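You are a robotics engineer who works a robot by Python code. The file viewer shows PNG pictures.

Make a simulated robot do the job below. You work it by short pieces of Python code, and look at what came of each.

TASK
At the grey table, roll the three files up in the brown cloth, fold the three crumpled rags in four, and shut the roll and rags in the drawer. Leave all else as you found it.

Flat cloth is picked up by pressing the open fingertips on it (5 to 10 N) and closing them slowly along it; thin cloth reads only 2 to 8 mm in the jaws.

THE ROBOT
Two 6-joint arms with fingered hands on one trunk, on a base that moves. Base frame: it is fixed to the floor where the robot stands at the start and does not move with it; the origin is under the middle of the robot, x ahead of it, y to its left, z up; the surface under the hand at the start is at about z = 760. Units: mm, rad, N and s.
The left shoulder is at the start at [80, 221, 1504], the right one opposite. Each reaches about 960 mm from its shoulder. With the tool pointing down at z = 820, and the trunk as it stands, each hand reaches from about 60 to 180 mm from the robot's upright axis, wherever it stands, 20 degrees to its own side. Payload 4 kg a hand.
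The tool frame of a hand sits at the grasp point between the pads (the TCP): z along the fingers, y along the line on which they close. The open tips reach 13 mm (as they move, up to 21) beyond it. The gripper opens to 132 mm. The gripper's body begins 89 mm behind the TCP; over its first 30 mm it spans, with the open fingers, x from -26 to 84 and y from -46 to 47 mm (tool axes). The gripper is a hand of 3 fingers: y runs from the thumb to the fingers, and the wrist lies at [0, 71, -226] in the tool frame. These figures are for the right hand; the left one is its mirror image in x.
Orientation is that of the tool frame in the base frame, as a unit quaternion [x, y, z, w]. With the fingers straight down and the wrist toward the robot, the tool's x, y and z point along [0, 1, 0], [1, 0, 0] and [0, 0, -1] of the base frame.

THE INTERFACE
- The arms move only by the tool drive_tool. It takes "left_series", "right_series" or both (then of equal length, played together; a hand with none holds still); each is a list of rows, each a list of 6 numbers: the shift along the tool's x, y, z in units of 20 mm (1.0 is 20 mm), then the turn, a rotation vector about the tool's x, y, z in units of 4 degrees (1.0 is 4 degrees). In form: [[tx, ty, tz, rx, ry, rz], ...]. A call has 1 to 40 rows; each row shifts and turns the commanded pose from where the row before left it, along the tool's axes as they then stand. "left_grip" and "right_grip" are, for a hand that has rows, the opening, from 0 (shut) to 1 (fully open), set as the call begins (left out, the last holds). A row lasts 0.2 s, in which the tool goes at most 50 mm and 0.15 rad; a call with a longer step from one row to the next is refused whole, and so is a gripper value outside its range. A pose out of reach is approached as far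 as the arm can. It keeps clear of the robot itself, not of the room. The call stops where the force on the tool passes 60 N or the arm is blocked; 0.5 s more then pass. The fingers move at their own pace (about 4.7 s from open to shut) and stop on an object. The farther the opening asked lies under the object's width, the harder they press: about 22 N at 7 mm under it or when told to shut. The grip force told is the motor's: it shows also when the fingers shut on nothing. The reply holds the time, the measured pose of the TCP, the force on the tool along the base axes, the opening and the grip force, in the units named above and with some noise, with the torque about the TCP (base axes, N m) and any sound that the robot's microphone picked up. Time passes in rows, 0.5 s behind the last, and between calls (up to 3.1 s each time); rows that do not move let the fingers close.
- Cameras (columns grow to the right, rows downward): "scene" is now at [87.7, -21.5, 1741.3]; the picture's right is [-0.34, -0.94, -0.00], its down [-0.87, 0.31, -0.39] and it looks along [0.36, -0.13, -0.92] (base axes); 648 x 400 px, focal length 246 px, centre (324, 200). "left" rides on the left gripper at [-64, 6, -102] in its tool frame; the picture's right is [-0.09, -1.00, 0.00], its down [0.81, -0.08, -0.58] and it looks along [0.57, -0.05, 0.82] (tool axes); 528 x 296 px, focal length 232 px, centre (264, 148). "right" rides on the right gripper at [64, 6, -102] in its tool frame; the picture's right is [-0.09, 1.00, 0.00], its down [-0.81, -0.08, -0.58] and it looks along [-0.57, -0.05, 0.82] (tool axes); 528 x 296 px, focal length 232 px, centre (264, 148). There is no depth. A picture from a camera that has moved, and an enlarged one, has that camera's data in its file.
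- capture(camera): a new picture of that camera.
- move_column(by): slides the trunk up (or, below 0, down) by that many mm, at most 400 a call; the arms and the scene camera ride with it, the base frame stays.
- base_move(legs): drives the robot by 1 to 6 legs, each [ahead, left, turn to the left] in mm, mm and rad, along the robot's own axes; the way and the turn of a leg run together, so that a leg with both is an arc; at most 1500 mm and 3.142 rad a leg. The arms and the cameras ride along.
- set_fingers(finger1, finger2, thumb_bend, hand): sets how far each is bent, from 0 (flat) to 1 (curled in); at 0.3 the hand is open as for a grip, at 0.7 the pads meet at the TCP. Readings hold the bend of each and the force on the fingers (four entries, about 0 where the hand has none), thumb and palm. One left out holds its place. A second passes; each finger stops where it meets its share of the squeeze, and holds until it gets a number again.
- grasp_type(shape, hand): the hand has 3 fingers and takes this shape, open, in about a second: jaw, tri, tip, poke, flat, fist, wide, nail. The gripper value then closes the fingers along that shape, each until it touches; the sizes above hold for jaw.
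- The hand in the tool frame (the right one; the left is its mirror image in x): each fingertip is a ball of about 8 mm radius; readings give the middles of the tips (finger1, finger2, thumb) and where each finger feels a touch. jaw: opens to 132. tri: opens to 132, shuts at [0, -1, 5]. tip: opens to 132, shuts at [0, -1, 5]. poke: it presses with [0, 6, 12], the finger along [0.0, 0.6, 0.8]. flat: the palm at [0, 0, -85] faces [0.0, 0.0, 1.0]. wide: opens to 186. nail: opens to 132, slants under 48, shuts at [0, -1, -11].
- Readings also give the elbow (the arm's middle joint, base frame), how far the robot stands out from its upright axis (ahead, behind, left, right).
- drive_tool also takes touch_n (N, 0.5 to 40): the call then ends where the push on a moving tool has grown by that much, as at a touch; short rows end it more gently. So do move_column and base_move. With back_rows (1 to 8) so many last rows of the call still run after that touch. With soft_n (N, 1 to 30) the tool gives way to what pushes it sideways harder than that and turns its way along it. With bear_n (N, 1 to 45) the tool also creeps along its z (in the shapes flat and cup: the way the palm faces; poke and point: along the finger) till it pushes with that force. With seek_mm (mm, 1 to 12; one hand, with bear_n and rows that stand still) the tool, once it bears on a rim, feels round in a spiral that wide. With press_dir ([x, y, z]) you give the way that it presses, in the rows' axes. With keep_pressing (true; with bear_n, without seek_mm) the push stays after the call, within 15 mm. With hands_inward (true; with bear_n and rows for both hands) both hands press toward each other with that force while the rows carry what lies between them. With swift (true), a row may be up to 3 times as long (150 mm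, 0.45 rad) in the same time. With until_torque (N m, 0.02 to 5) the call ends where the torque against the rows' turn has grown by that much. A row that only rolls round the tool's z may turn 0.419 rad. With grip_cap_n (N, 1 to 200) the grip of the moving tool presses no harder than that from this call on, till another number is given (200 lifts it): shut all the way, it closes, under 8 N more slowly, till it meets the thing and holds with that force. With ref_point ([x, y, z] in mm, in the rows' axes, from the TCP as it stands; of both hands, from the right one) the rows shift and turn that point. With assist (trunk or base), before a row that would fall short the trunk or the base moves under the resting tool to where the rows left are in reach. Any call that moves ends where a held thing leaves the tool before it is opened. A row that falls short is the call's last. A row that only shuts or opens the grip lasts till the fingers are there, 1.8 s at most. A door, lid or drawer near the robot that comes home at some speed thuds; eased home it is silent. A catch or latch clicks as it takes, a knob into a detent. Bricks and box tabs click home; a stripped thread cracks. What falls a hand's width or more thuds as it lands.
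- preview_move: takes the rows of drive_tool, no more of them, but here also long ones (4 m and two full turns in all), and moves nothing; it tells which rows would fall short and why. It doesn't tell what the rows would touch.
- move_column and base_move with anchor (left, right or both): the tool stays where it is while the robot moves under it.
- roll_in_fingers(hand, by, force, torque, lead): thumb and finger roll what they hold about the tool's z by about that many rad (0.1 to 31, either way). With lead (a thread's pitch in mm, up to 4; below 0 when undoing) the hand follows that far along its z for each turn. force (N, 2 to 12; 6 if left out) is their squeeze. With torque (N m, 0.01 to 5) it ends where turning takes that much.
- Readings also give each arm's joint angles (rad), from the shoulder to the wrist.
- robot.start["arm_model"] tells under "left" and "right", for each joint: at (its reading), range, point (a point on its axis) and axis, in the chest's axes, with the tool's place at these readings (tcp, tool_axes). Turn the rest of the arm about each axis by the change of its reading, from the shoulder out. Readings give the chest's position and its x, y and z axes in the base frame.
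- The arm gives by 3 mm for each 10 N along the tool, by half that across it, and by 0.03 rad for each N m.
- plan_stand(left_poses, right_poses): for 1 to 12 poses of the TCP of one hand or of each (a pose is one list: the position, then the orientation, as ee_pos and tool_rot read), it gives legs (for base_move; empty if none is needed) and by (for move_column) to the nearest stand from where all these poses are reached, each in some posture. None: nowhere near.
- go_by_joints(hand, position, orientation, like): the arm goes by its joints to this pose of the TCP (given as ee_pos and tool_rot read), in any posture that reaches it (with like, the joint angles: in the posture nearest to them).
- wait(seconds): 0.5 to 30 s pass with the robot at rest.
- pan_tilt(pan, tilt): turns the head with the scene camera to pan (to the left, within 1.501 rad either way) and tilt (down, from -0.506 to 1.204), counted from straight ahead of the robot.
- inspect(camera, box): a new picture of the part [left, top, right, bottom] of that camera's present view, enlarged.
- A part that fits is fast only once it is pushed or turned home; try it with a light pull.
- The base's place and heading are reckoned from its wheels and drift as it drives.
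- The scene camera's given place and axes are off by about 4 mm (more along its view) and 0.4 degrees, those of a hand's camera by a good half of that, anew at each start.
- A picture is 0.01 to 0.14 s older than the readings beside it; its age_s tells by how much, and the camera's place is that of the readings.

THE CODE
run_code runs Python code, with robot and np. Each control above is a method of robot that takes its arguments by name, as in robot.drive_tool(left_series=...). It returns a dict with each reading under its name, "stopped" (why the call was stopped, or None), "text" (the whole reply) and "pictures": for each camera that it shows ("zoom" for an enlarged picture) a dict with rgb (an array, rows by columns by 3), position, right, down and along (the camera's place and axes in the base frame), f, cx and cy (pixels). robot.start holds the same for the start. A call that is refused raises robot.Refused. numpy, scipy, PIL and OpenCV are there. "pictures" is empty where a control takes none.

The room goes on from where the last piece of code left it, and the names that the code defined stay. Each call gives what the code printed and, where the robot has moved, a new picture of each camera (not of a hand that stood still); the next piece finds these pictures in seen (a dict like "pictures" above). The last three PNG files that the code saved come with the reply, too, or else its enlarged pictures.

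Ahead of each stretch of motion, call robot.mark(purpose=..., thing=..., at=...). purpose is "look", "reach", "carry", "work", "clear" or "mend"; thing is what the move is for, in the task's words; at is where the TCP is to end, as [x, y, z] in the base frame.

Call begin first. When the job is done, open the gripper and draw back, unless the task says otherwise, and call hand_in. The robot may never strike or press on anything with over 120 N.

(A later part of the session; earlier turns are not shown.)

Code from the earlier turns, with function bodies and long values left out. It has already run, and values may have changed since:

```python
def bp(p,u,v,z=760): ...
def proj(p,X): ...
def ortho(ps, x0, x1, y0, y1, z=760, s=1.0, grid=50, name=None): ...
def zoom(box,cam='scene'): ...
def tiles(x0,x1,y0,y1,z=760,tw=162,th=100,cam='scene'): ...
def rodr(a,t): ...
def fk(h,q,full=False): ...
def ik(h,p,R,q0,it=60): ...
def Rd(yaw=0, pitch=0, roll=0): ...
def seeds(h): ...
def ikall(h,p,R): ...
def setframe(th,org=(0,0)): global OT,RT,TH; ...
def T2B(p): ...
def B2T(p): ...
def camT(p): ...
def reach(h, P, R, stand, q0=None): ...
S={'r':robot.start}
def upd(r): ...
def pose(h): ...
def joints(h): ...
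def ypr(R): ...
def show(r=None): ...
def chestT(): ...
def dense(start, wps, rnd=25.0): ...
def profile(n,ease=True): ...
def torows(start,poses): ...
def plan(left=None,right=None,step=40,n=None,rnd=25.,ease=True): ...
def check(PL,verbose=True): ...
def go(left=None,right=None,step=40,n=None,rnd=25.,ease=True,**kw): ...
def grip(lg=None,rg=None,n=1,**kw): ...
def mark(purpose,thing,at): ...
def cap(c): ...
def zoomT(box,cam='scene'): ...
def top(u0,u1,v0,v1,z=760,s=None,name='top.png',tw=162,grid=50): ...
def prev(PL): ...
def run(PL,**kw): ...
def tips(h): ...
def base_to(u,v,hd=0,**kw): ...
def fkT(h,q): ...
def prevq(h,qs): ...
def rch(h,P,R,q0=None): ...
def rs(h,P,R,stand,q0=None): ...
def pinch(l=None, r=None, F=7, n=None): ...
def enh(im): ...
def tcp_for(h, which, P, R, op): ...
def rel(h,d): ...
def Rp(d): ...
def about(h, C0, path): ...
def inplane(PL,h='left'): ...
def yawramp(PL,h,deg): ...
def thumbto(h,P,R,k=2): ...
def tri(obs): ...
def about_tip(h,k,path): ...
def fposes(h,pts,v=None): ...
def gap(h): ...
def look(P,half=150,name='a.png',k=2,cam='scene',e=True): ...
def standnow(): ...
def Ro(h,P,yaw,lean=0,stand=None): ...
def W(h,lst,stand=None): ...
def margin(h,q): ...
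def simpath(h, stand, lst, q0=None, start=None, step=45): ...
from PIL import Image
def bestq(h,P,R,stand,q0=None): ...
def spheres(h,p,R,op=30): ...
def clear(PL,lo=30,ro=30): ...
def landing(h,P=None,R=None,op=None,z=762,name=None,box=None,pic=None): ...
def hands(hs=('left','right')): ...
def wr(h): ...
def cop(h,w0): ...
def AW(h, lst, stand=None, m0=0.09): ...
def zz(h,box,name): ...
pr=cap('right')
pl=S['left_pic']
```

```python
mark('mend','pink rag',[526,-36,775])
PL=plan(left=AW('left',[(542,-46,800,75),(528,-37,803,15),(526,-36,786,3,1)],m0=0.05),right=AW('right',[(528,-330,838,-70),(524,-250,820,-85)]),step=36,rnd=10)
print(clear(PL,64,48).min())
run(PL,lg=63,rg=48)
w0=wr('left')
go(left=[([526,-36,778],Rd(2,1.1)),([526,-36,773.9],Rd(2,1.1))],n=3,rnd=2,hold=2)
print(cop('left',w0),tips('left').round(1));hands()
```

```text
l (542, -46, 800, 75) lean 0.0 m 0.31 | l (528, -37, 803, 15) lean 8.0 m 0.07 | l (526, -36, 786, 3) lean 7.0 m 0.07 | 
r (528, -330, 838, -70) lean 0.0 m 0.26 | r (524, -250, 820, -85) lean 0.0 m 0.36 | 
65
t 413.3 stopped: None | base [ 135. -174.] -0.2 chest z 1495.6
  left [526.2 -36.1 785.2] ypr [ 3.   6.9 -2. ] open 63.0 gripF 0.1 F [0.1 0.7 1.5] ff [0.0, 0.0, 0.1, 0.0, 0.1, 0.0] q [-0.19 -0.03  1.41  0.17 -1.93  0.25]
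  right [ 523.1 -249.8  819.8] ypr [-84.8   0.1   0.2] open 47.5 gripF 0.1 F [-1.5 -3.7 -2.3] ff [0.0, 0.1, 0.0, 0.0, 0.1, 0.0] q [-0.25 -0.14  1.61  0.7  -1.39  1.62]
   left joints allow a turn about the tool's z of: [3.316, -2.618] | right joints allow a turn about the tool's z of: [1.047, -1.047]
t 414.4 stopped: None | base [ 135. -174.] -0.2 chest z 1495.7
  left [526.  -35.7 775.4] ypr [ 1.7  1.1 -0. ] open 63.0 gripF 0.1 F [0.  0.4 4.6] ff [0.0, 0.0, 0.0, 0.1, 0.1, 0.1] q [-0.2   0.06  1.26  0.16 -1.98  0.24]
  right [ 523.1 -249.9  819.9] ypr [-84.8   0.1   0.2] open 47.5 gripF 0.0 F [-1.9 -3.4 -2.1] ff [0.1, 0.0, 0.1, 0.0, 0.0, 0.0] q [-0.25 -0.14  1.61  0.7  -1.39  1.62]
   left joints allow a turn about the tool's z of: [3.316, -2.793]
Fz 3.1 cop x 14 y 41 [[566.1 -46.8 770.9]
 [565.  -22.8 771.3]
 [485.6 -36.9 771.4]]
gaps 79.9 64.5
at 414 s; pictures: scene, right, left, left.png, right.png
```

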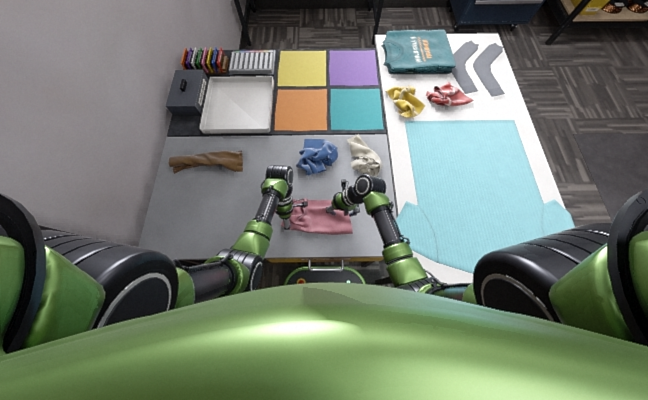

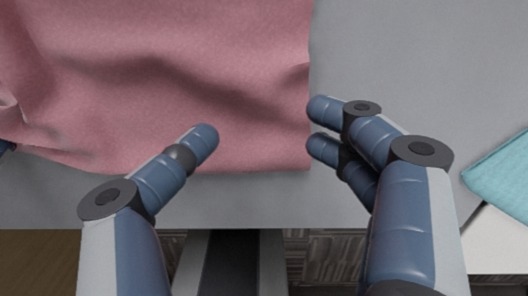

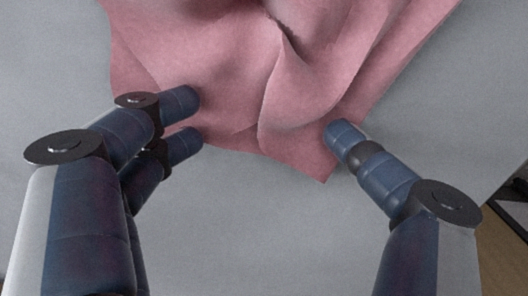

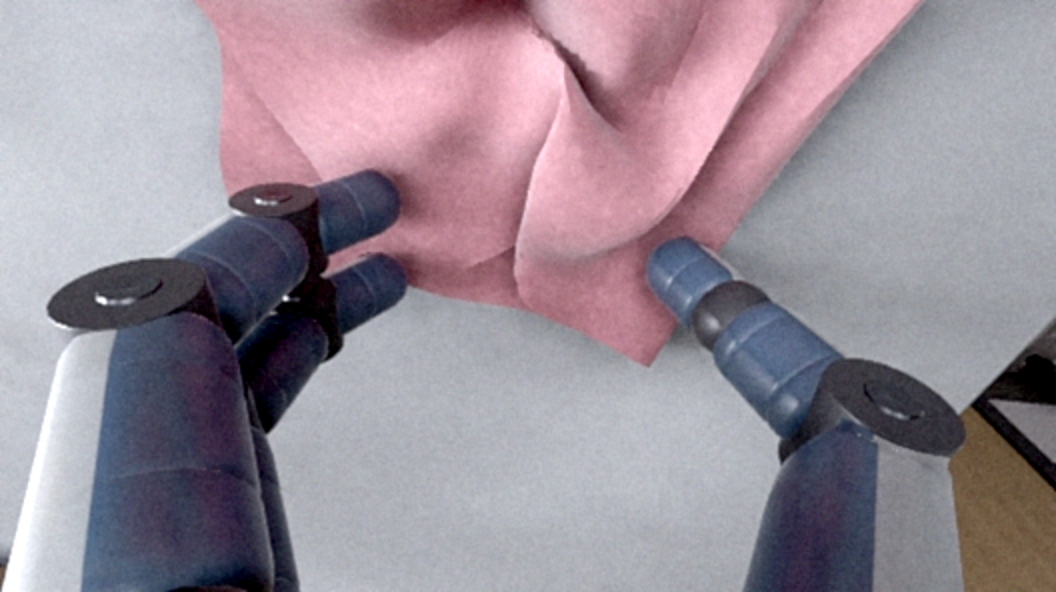

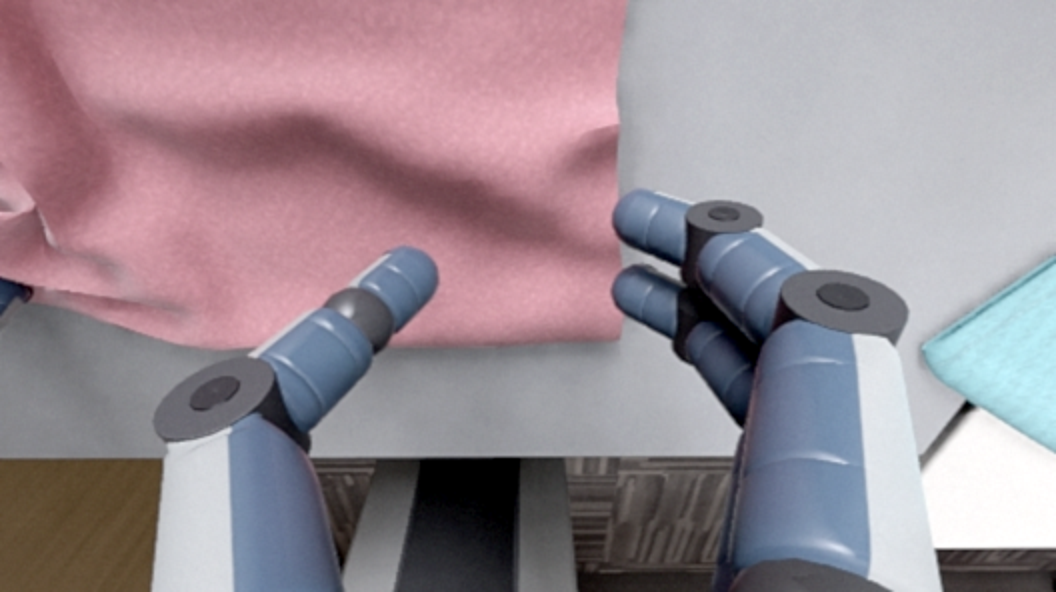

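```python
go(left=[([526,-35.7,773.8],Rd(2,2.0))],n=1,ease=False)
print(cop('left',w0),tips('left').round(1))
r=upd(robot.set_fingers(finger1=0.30,finger2=0.30,hand='left'));show()
print(cop('left',w0),S['r']['left_bend'],tips('left').round(1))
hands(['left'])
```

```text
t 414.9 stopped: None | base [ 135. -174.] -0.2 chest z 1495.7
  left [525.8 -35.6 775.4] ypr [2.1 1.5 0. ] open 63.0 gripF 0.0 F [-0.4  1.1  8.4] ff [0.1, 0.0, 0.0, 0.0, 0.1, 0.0] q [-0.2   0.05  1.28  0.16 -1.98  0.25]
  right [ 523.  -249.9  819.9] ypr [-84.8   0.1   0.2] open 47.5 gripF 0.1 F [-1.7 -3.1 -2.3] ff [0.0, 0.0, 0.0, 0.0, 0.0, 0.0] q [-0.25 -0.14  1.61  0.7  -1.39  1.62]
   left joints allow a turn about the tool's z of: [3.316, -2.793]
Fz 6.9 cop x 6 y -24 [[566.1 -46.5 771.3]
 [564.8 -22.5 771.7]
 [485.6 -37.1 771. ]]
t 416.2 stopped: None | base [ 135. -174.] -0.2 chest z 1495.6
  left [525.8 -35.7 775.5] ypr [2.1 1.7 0. ] open 89.7 gripF 0.0 F [-1.7  1.2  8.5] ff [0.0, 0.0, 0.0, 0.0, 0.0, 0.0] q [-0.2   0.05  1.28  0.16 -1.98  0.25]
  right [ 523.1 -249.9  819.8] ypr [-84.8   0.1   0.2] open 47.5 gripF 0.0 F [-2.4 -3.8 -1.8] ff [0.0, 0.0, 0.1, 0.1, 0.0, 0.1] q [-0.25 -0.14  1.61  0.7  -1.39  1.62]
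Fz 7.0 cop x 0 y 4 [0.36, 0.35, 0.51] [[590.5 -45.3 770.5]
 [590.5 -20.6 770.8]
 [486.2 -37.4 771. ]]
gaps 104.4 64.5
at 416 s; pictures: scene, left, left.png
```

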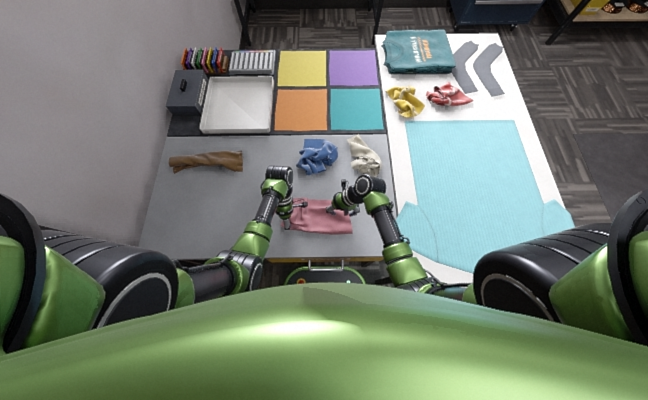

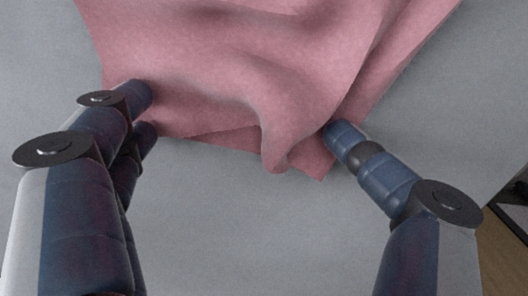

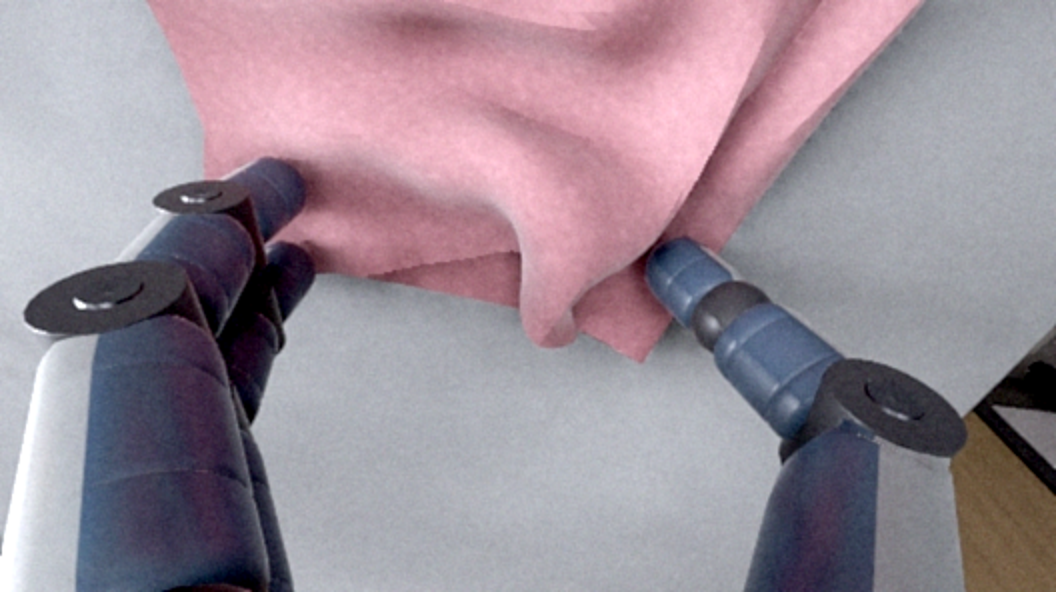

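```python
pr=landing('right',P=[525,-242,775],R=Rd(-86),op=48)
_=ortho([pr],440,600,-320,-160,763,5.5,20,'top2.png');Image.fromarray(enh(np.array(Image.open('top2.png')))).save('top2.png')
_=top(420,660,-340,20,name='top.png',tw=108)
```

```text
at 417 s; pictures: right.png, top2.png, top.png
```

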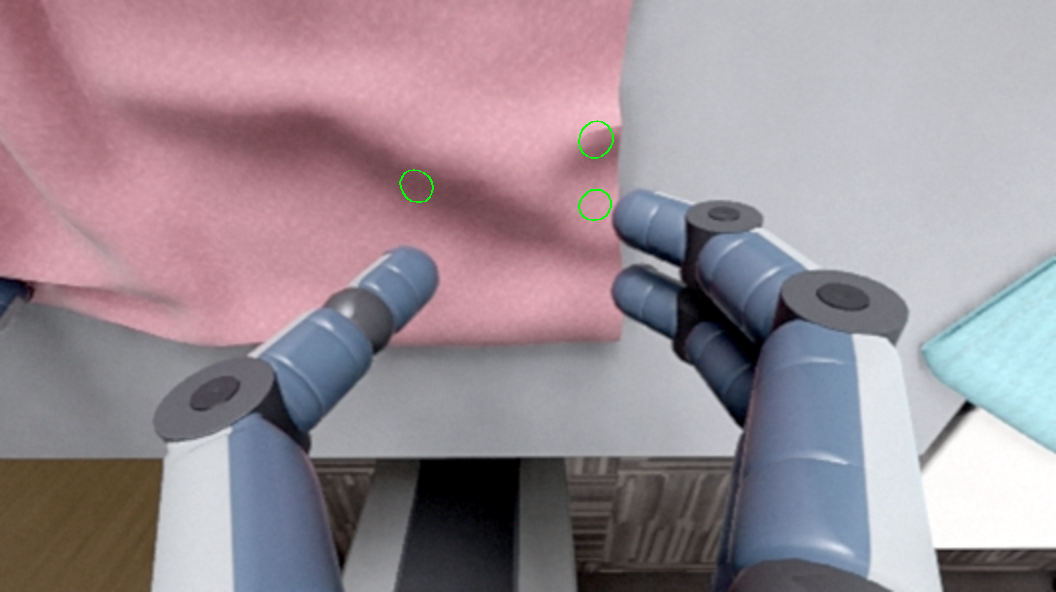

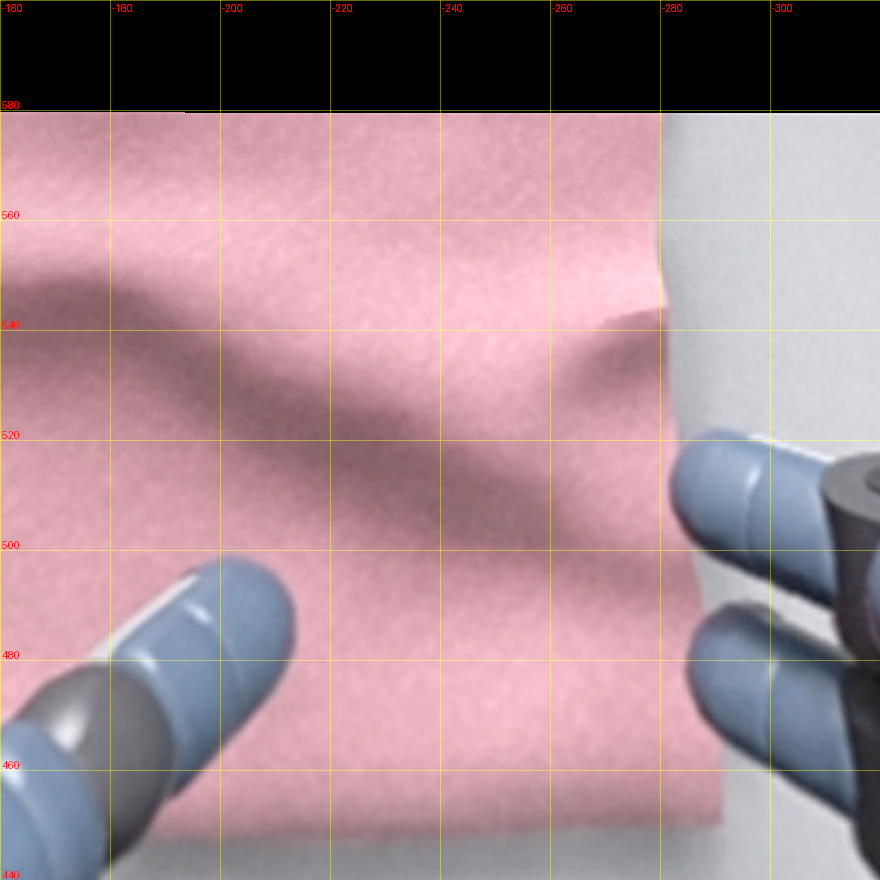

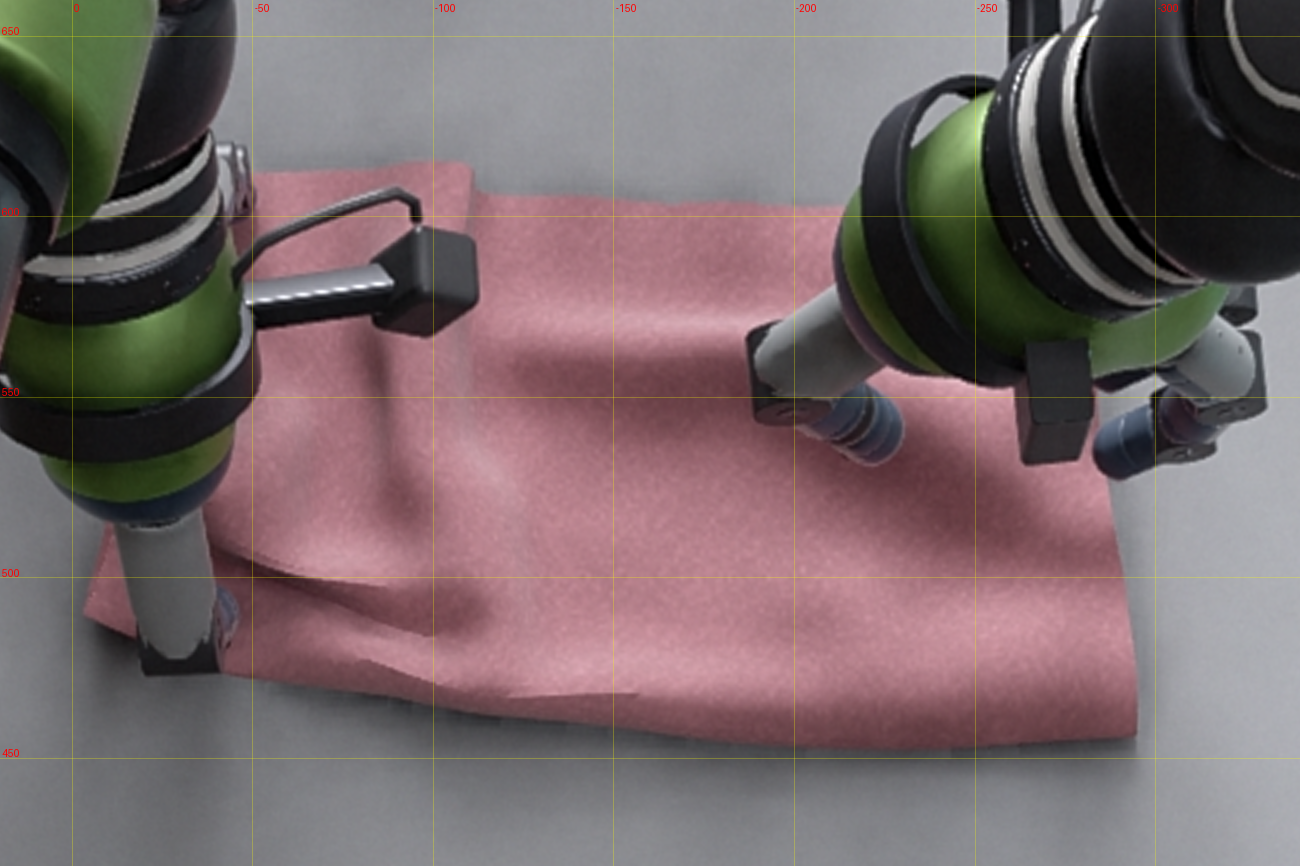

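```python
mark('reach','pink rag',[531,-235,776])
PL=plan(left=AW('left',[(526,-34,805,4,6),(520,90,850,30,8)]),right=[([531,-236,795],Rd(-86)),([531,-235,776.5],Rd(-86))],step=32,rnd=10)
run(PL,lg=60,rg=48)
mark('work','pink rag',[531,-235,775])
pinch(r=48,F=9)
print(S['r']['right_fingertips']);hands(['right']);_=top(420,660,-340,20,name='top.png',tw=108)
```

```text
l (526, -34, 805, 4) lean 14.0 m 0.12 | l (520, 90, 850, 30) lean 20.0 m 0.11 | 
t 419.2 stopped: None | base [ 135. -174.] -0.2 chest z 1495.6
  left [518.8  90.1 846.6] ypr [31.1 18.5 -7.8] open 60.5 gripF 0.0 F [0.5 0.7 0.1] ff [0.0, 0.1, 0.0, 0.0, 0.1, 0.0] q [ 0.25 -0.24  1.8   0.22 -1.89  0.26]
  right [ 531.9 -235.1  776.9] ypr [-86.2   0.1  -0.1] open 47.5 gripF 0.1 F [-1.6 -3.5 -0.6] ff [0.0, 0.0, 0.0, 0.0, 0.0, 0.1] q [-0.29 -0.08  1.42  0.72 -1.25  1.59]
   left joints allow a turn about the tool's z of: [3.316, -1.396] | right joints allow a turn about the tool's z of: [1.047, -5.061]
t 420.1 stopped: None | base [ 135. -174.] -0.2 chest z 1495.9
  left [518.   90.1 846.9] ypr [31.2 18.6 -7.7] open 60.5 gripF 0.0 F [0.5 0.3 0.2] ff [0.0, 0.1, 0.0, 0.0, 0.0, 0.0] q [ 0.25 -0.24  1.8   0.22 -1.89  0.26]
  right [ 532.  -235.   775.4] ypr [-86.3   0.5   0. ] open 48.3 gripF 0.1 F [-3.7 -4.6 12.2] ff [0.0, 0.1, 0.0, 0.0, 0.1, 0.0] q [-0.29 -0.07  1.4   0.72 -1.25  1.58]
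   right joints allow a turn about the tool's z of: [1.047, -5.061]
t 422.9 stopped: None | base [ 135. -174.] -0.2 chest z 1495.5
  left [518.6  90.1 846.7] ypr [31.2 18.6 -7.7] open 60.5 gripF 0.0 F [0.2 0.2 0.4] ff [0.0, 0.0, 0.0, 0.0, 0.0, 0.0] q [ 0.25 -0.24  1.8   0.22 -1.89  0.26]
  right [ 532.8 -235.   775.4] ypr [-86.2   0.2   0.1] open 4.0 gripF 22.0 F [-1.9 -4.2  7. ] ff [0.1, 0.0, 0.0, 0.0, 0.0, 0.0] q [-0.29 -0.07  1.41  0.72 -1.25  1.58]
   right joints allow a turn about the tool's z of: [1.047, -5.061]
[[12.2, 8.6, 4.9], [-12.4, 8.2, 4.1], [0.2, -10.5, 3.1]]
gaps 77.9 18.9
at 423 s; pictures: scene, right, left, right.png, top.png
```

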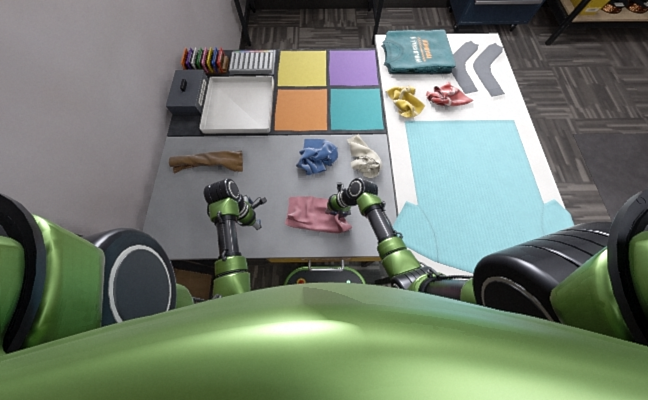

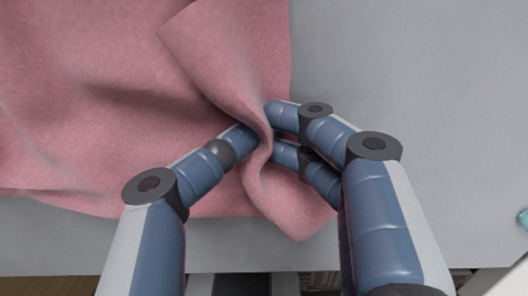

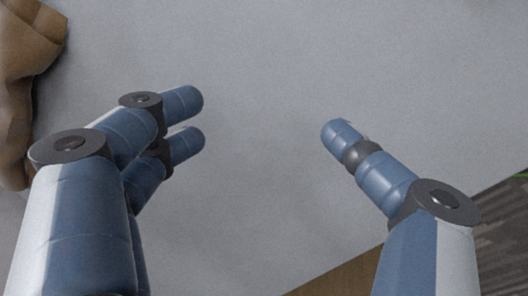

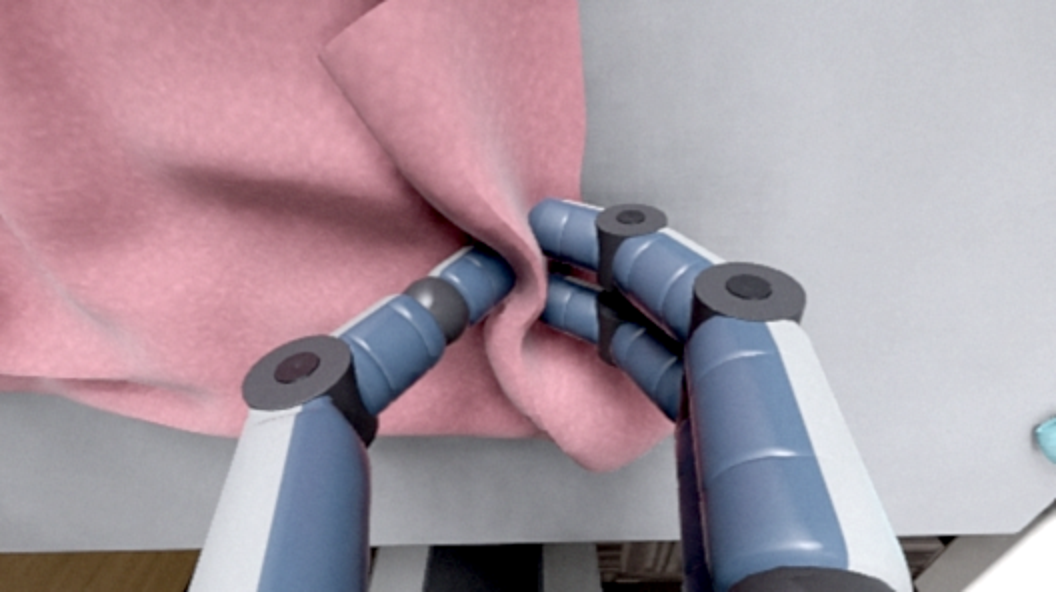

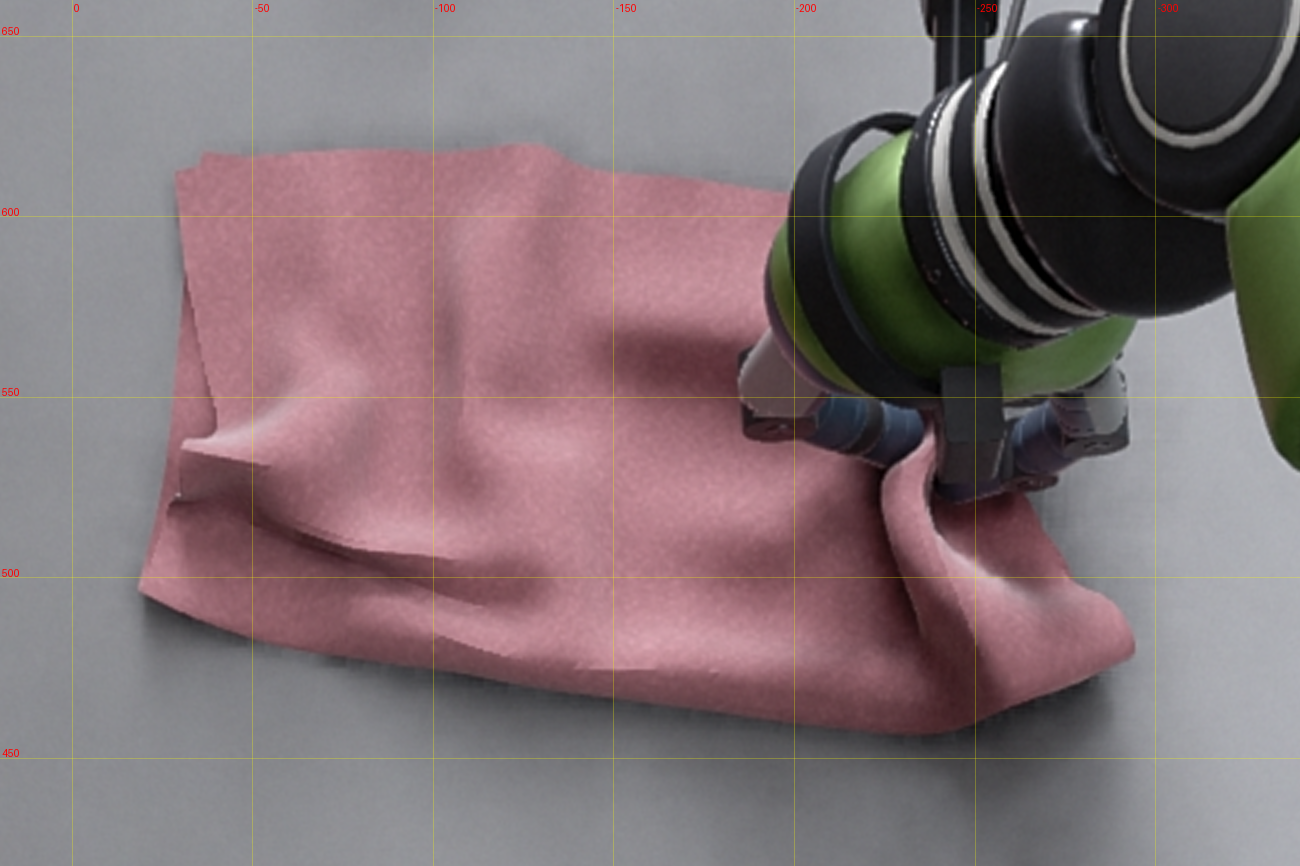

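```python
mark('work','pink rag',[549,-103,786])
go(right=AW('right',[(534,-224,815,-88),(539,-175,842,-92),(545,-122,822,-96),(549,-103,787,-97)]),step=20,rnd=20)
hands(['right']);_=top(420,660,-300,40,name='top.png',tw=108)
pl=cap('left');Image.fromarray(enh(pl['rgb'])).resize((1056,592),Image.BICUBIC).save('left.png')
```

```text
r (534, -224, 815, -88) lean 0.0 m 0.43 | r (539, -175, 842, -92) lean 0.0 m 0.56 | r (545, -122, 822, -96) lean 0.0 m 0.69 | r (549, -103, 787, -97) lean 0.0 m 0.72 | 
t 426.0 stopped: None | base [ 135. -174.] -0.2 chest z 1495.6
  left [518.9  90.4 846.6] ypr [31.2 18.6 -7.7] open 60.5 gripF 0.0 F [0.8 0.2 0.2] ff [0.1, 0.1, 0.0, 0.0, 0.0, 0.1] q [ 0.25 -0.24  1.8   0.22 -1.89  0.26]
  right [ 547.6 -103.2  784. ] ypr [-96.9  -0.1  -0.1] open 3.6 gripF 22.1 F [-2.2 -4.2 -0.2] ff [0.0, 0.1, 0.1, 0.1, 0.0, 0.0] q [-0.61  0.08  1.26  0.64 -0.94  2.02]
   right joints allow a turn about the tool's z of: [0.524, -5.411]
gaps 77.9 15.7
at 426 s; pictures: scene, right, right.png, top.png, left.png
```

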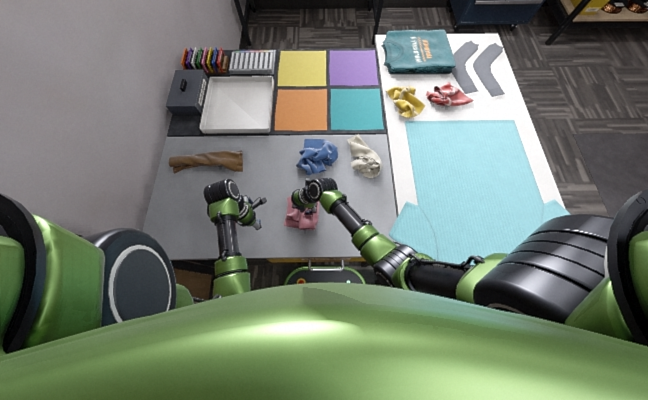

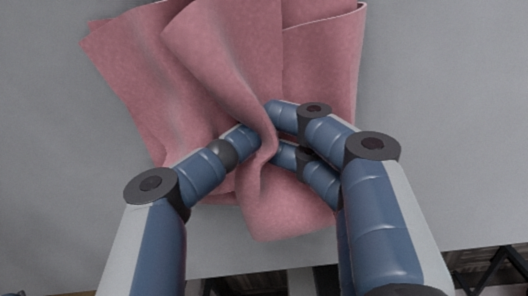

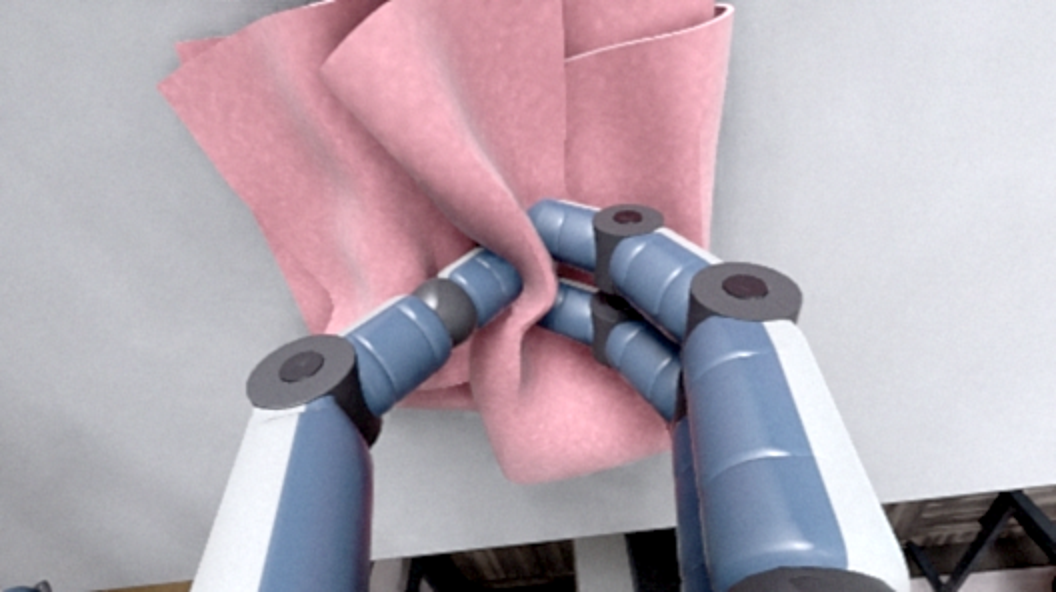

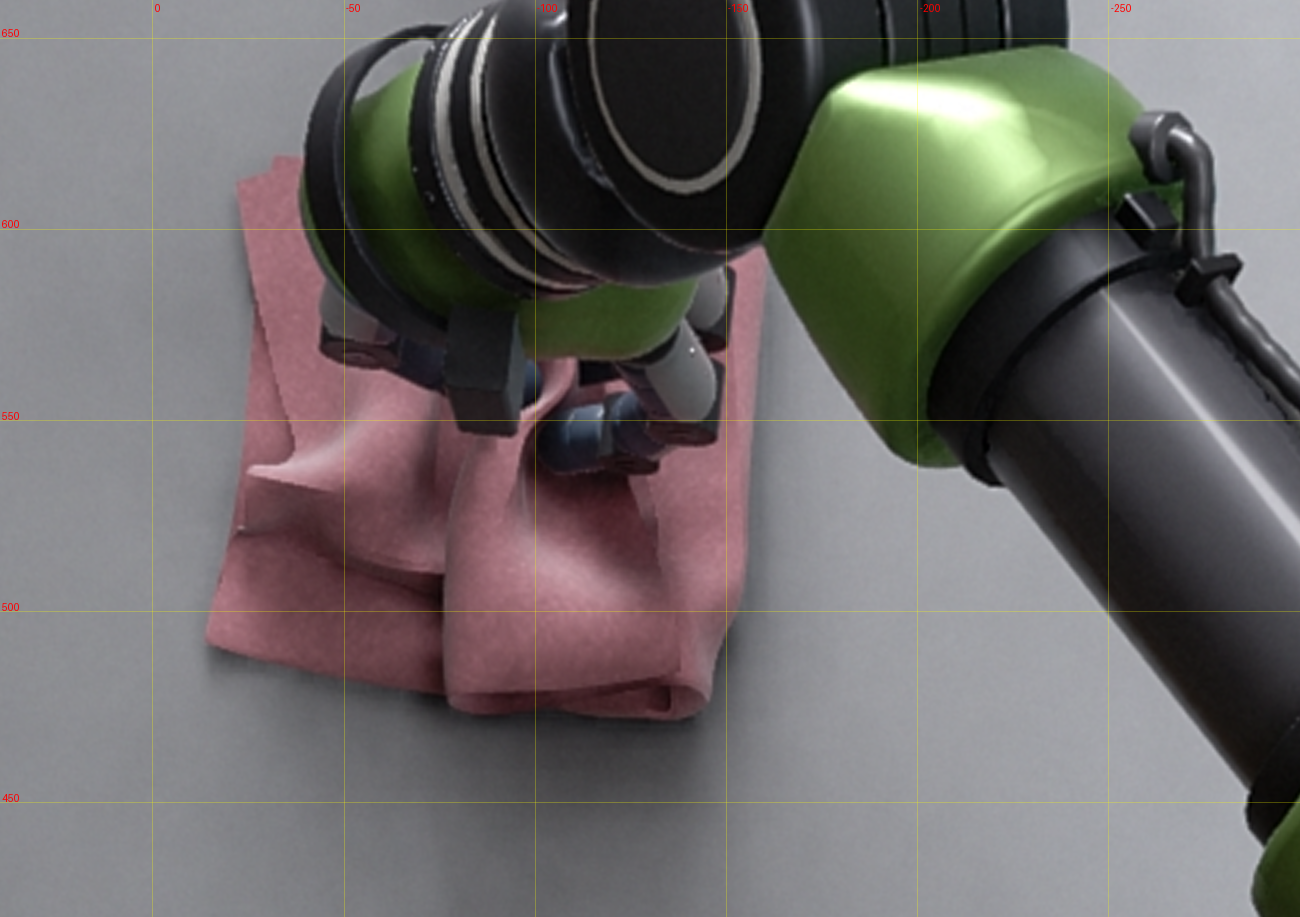

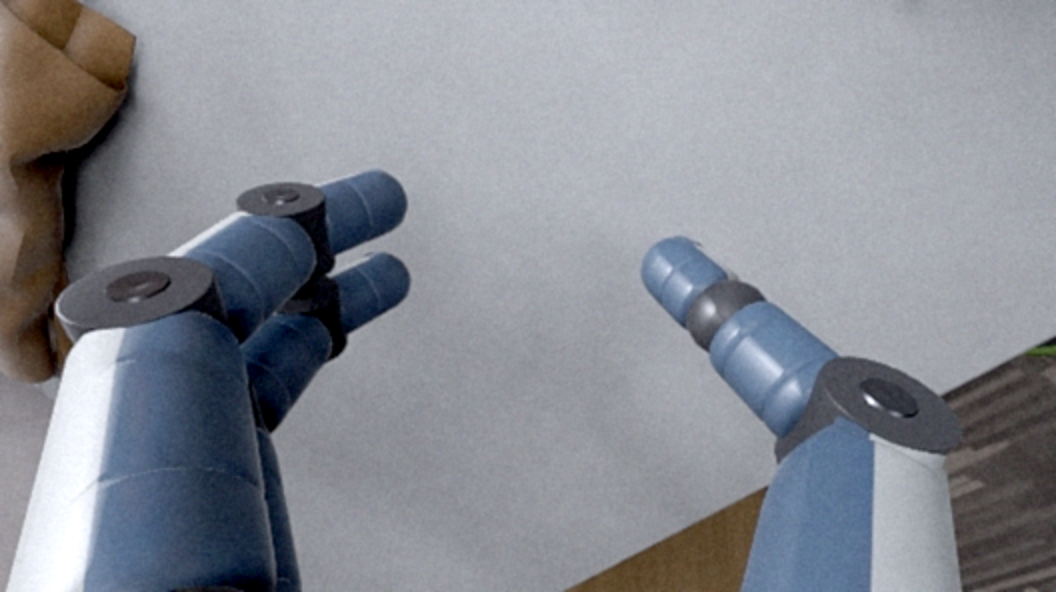

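```python
mark('work','pink rag',[546,-112,800])
p0,R0_=pose('right')
go(right=[([547,-104,793],Rd(-95,0))],n=2,ease=False)
go(right=[([546,-113,801],Rd(-93,-16))],n=4,ease=False,rg=62)
print(tips('right').round())
hands(['right']);zs=look([530,-100,780],75,'a.png')
```

```text
t 427.0 stopped: None | base [ 135. -174.] -0.2 chest z 1495.6
  left [519.   90.5 846.5] ypr [31.2 18.6 -7.7] open 60.5 gripF 0.0 F [0.3 0.4 0.1] ff [0.0, 0.0, 0.1, 0.1, 0.0, 0.1] q [ 0.25 -0.24  1.8   0.22 -1.89  0.26]
  right [ 547.  -103.8  791.8] ypr [-94.9   0.   -0.2] open 3.6 gripF 22.1 F [-2.  -4.4 -2.8] ff [0.0, 0.0, 0.1, 0.0, 0.1, 0.0] q [-0.61  0.08  1.29  0.64 -0.98  2.  ]
   right joints allow a turn about the tool's z of: [0.524, -5.411]
t 428.3 stopped: None | base [ 135. -174.] -0.2 chest z 1495.6
  left [518.9  90.1 846.6] ypr [31.2 18.6 -7.7] open 60.5 gripF 0.0 F [0.8 0.7 0.5] ff [0.0, 0.0, 0.1, 0.0, 0.1, 0.1] q [ 0.25 -0.24  1.8   0.22 -1.89  0.26]
  right [ 546.6 -112.9  802. ] ypr [-93.1 -16.2   0.1] open 61.9 gripF 0.1 F [-2.5 -3.3 -2.7] ff [0.0, 0.1, 0.0, 0.0, 0.0, 0.0] q [-0.45 -0.01  1.33  1.03 -1.02  1.63]
   right joints allow a turn about the tool's z of: [0.873, -5.236]
[[ 556. -150.  786.]
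 [ 533. -147.  786.]
 [ 549.  -73.  809.]]
gaps 77.9 79.0
at 428 s; pictures: scene, right, right.png, a.png
```

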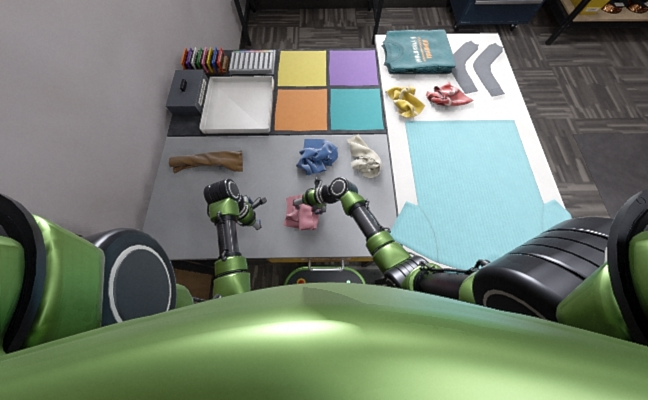

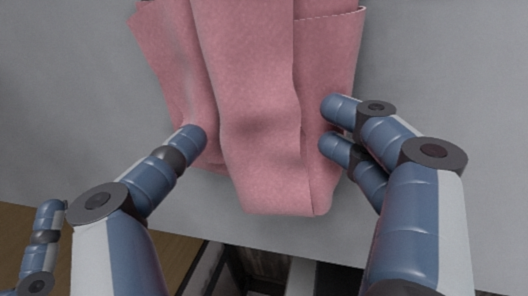

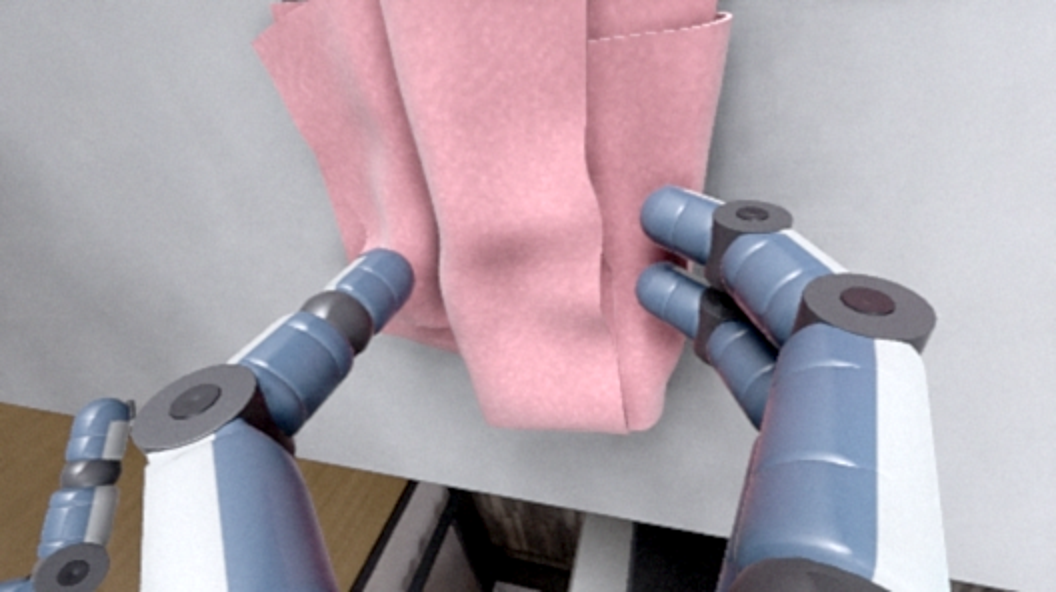

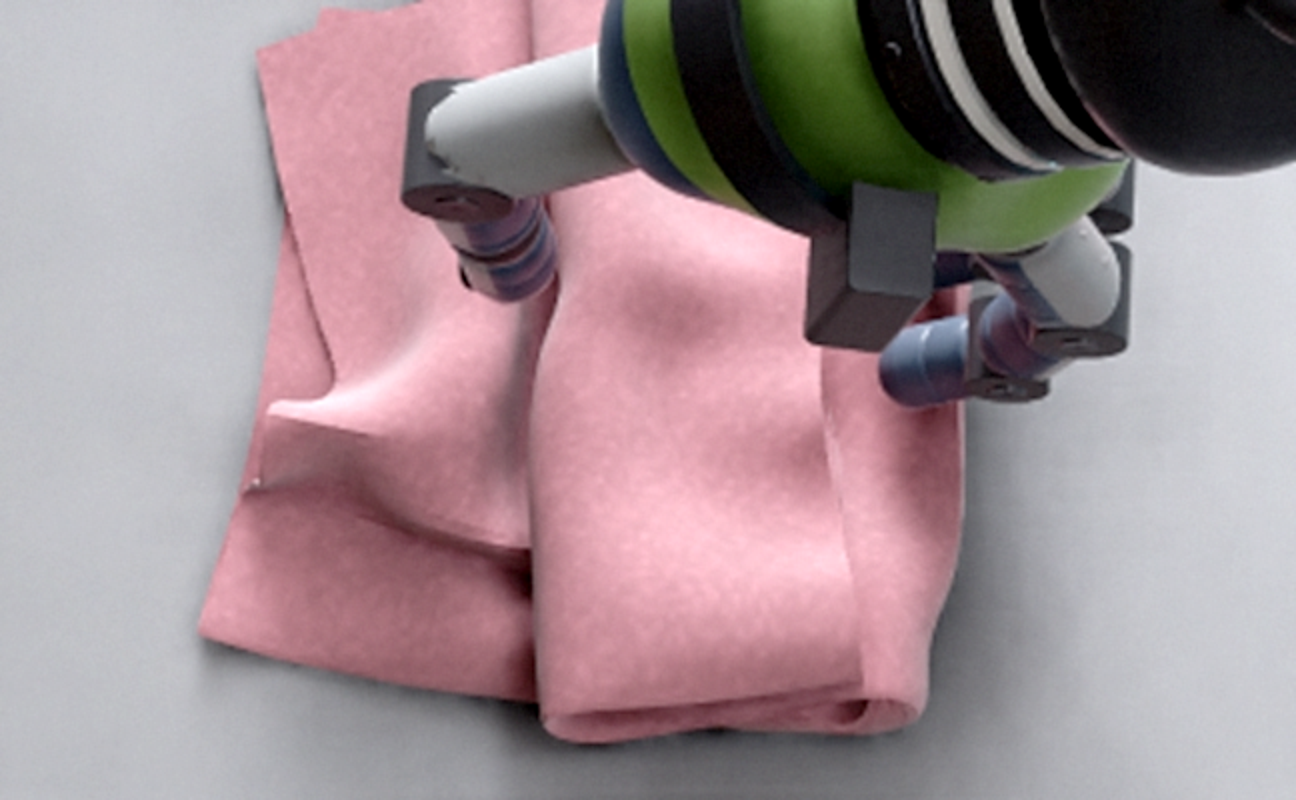

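```python
def TP(h,which,P,yaw,pitch,op): R=Rd(yaw,pitch);return (tcp_for(h,which,P,R,op),R)
mark('work','pink rag',[548,-90,779])
go(right=[TP('right','t',[551,-33,790],-93,-4,96),TP('right','t',[551,-33,776],-93,2,96)],step=14,rnd=5,rg=96)
w0=wr('right')
go(right=[TP('right','t',[551,-33,769.8],-93,3.4,96)],n=2,ease=False,hold=1)
print(cop('right',w0),tips('right').round(1));hands(['right']);zs=look([530,-100,780],75,'a.png')
```

```text
t 430.7 stopped: None | base [ 135. -174.] -0.2 chest z 1495.6
  left [519.   90.5 846.5] ypr [31.2 18.6 -7.7] open 60.5 gripF 0.1 F [0.7 0.7 0.2] ff [0.0, 0.0, 0.1, 0.0, 0.0, 0.0] q [ 0.25 -0.24  1.8   0.22 -1.89  0.26]
  right [547.6 -89.2 782.4] ypr [-93.1   1.9   0.1] open 96.8 gripF 0.1 F [-2.1 -3.7 -2.2] ff [0.0, 0.1, 0.1, 0.1, 0.1, 0.0] q [-0.65  0.13  1.2   0.61 -0.96  2.01]
   right joints allow a turn about the tool's z of: [0.524, -3.142]
t 431.5 stopped: None | base [ 135. -174.] -0.2 chest z 1495.7
  left [518.8  90.4 846.5] ypr [31.2 18.6 -7.7] open 60.5 gripF 0.0 F [0.1 0.6 0.4] ff [0.0, 0.1, 0.0, 0.0, 0.0, 0.0] q [ 0.25 -0.24  1.8   0.22 -1.89  0.26]
  right [548.  -88.4 778.3] ypr [-93.1   3.4  -0.2] open 96.6 gripF 0.0 F [-2.5 -4.4  0.7] ff [0.0, 0.0, 0.0, 0.1, 0.0, 0.0] q [-0.66  0.15  1.17  0.59 -0.96  2.02]
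   right joints allow a turn about the tool's z of: [0.524, -1.745]
Fz 2.9 cop x 15 y -54 [[ 557.3 -144.2  775.1]
 [ 533.1 -143.1  775.2]
 [ 551.   -31.9  771.6]]
gaps 77.9 111.9
at 431 s; pictures: scene, right, right.png, a.png
```

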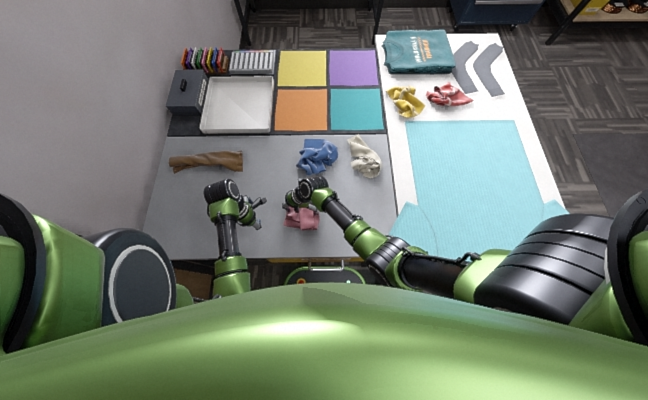

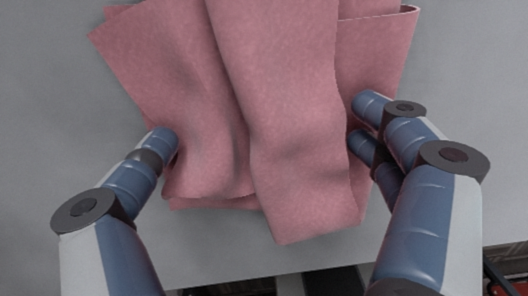

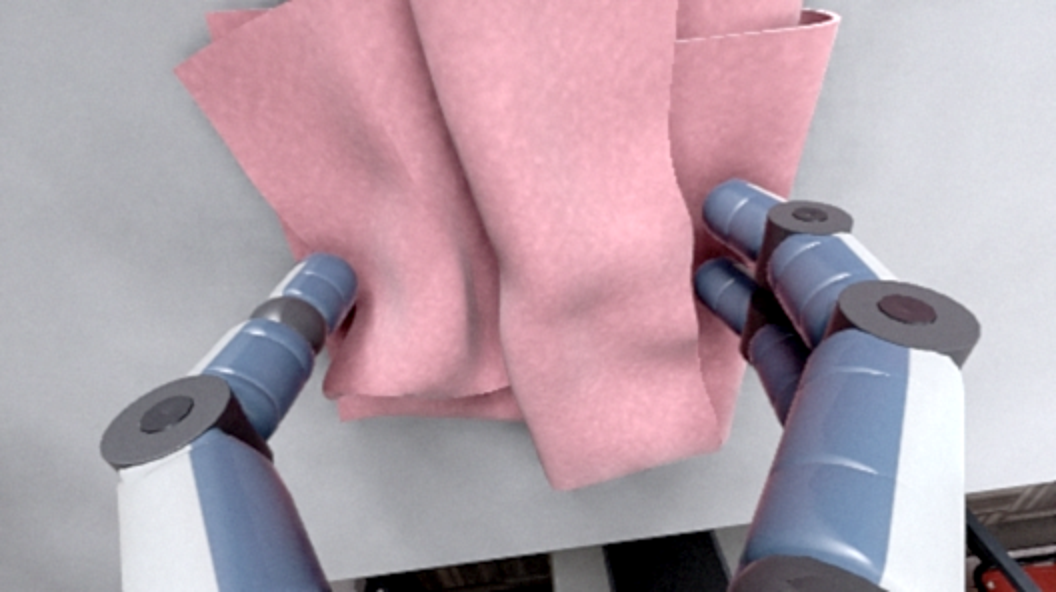

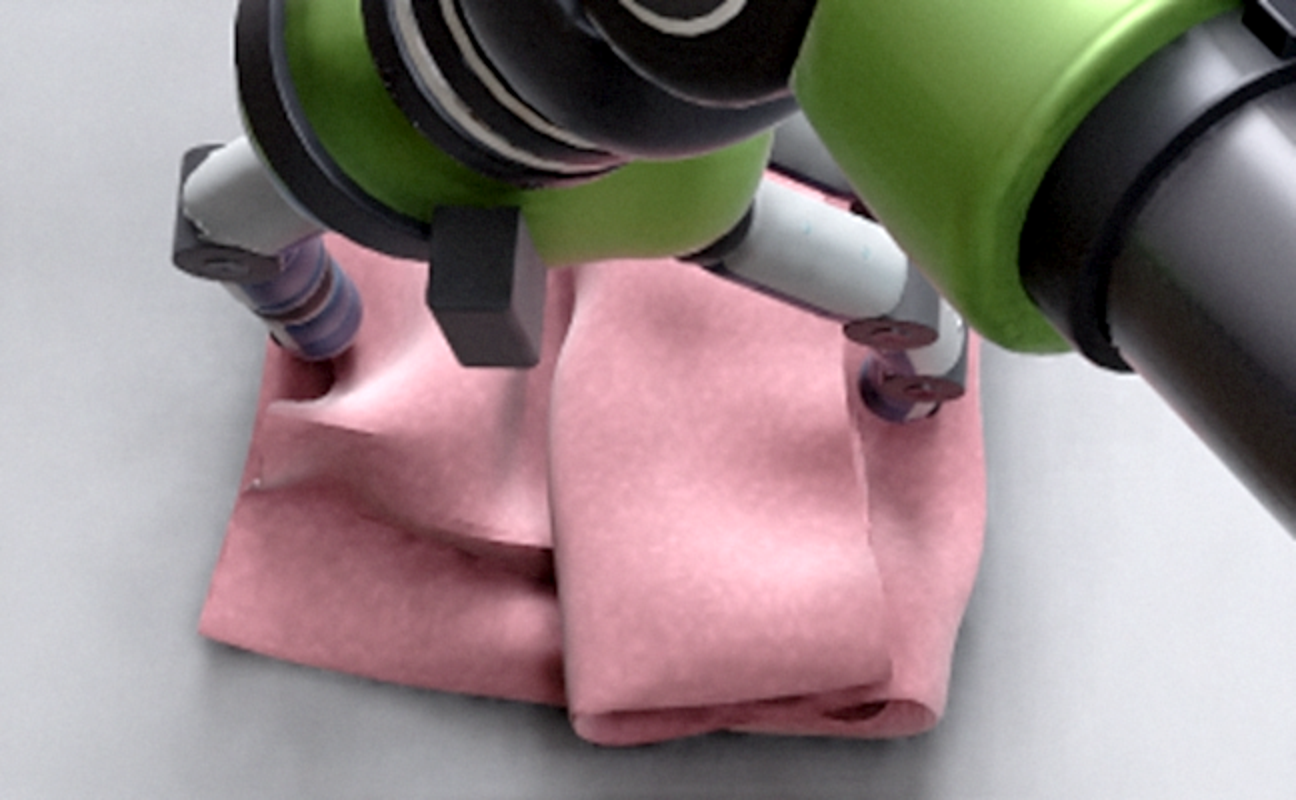

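```python
ops=np.linspace(96,46,10)[1:]
PL={'right':[TP('right','t',[551,-32.5,769.8],-93,np.degrees(np.arcsin(min(5.7+1.2*(i+1),9.5)/(o+16.6))),o) for i,o in enumerate(ops)]}
run(PL,rg=46)
print(cop('right',w0),tips('right').round(1));hands(['right']);zs=look([530,-100,780],75,'a.png')
```

```text
t 434.6 stopped: None | base [ 135. -174.] -0.2 chest z 1495.6
  left [518.9  90.5 846.5] ypr [31.2 18.6 -7.7] open 60.5 gripF 0.1 F [0.7 0.2 0.4] ff [0.0, 0.0, 0.0, 0.0, 0.1, 0.0] q [ 0.25 -0.24  1.8   0.22 -1.89  0.26]
  right [549.5 -62.8 778.8] ypr [-93.1   8.8   0.2] open 24.8 gripF 0.4 F [-2.1 -4.5 -1.7] ff [0.1, 0.0, 0.1, 0.1, 0.1, 0.0] q [-0.74  0.24  1.06  0.46 -0.94  2.15]
   right joints allow a turn about the tool's z of: [0.524, -1.222]
Fz 0.5 cop x -26 y -188 [[561.  -84.9 777. ]
 [535.9 -82.7 776.8]
 [550.6 -45.3 772.4]]
gaps 77.9 38.8
at 435 s; pictures: scene, right, right.png, a.png
```

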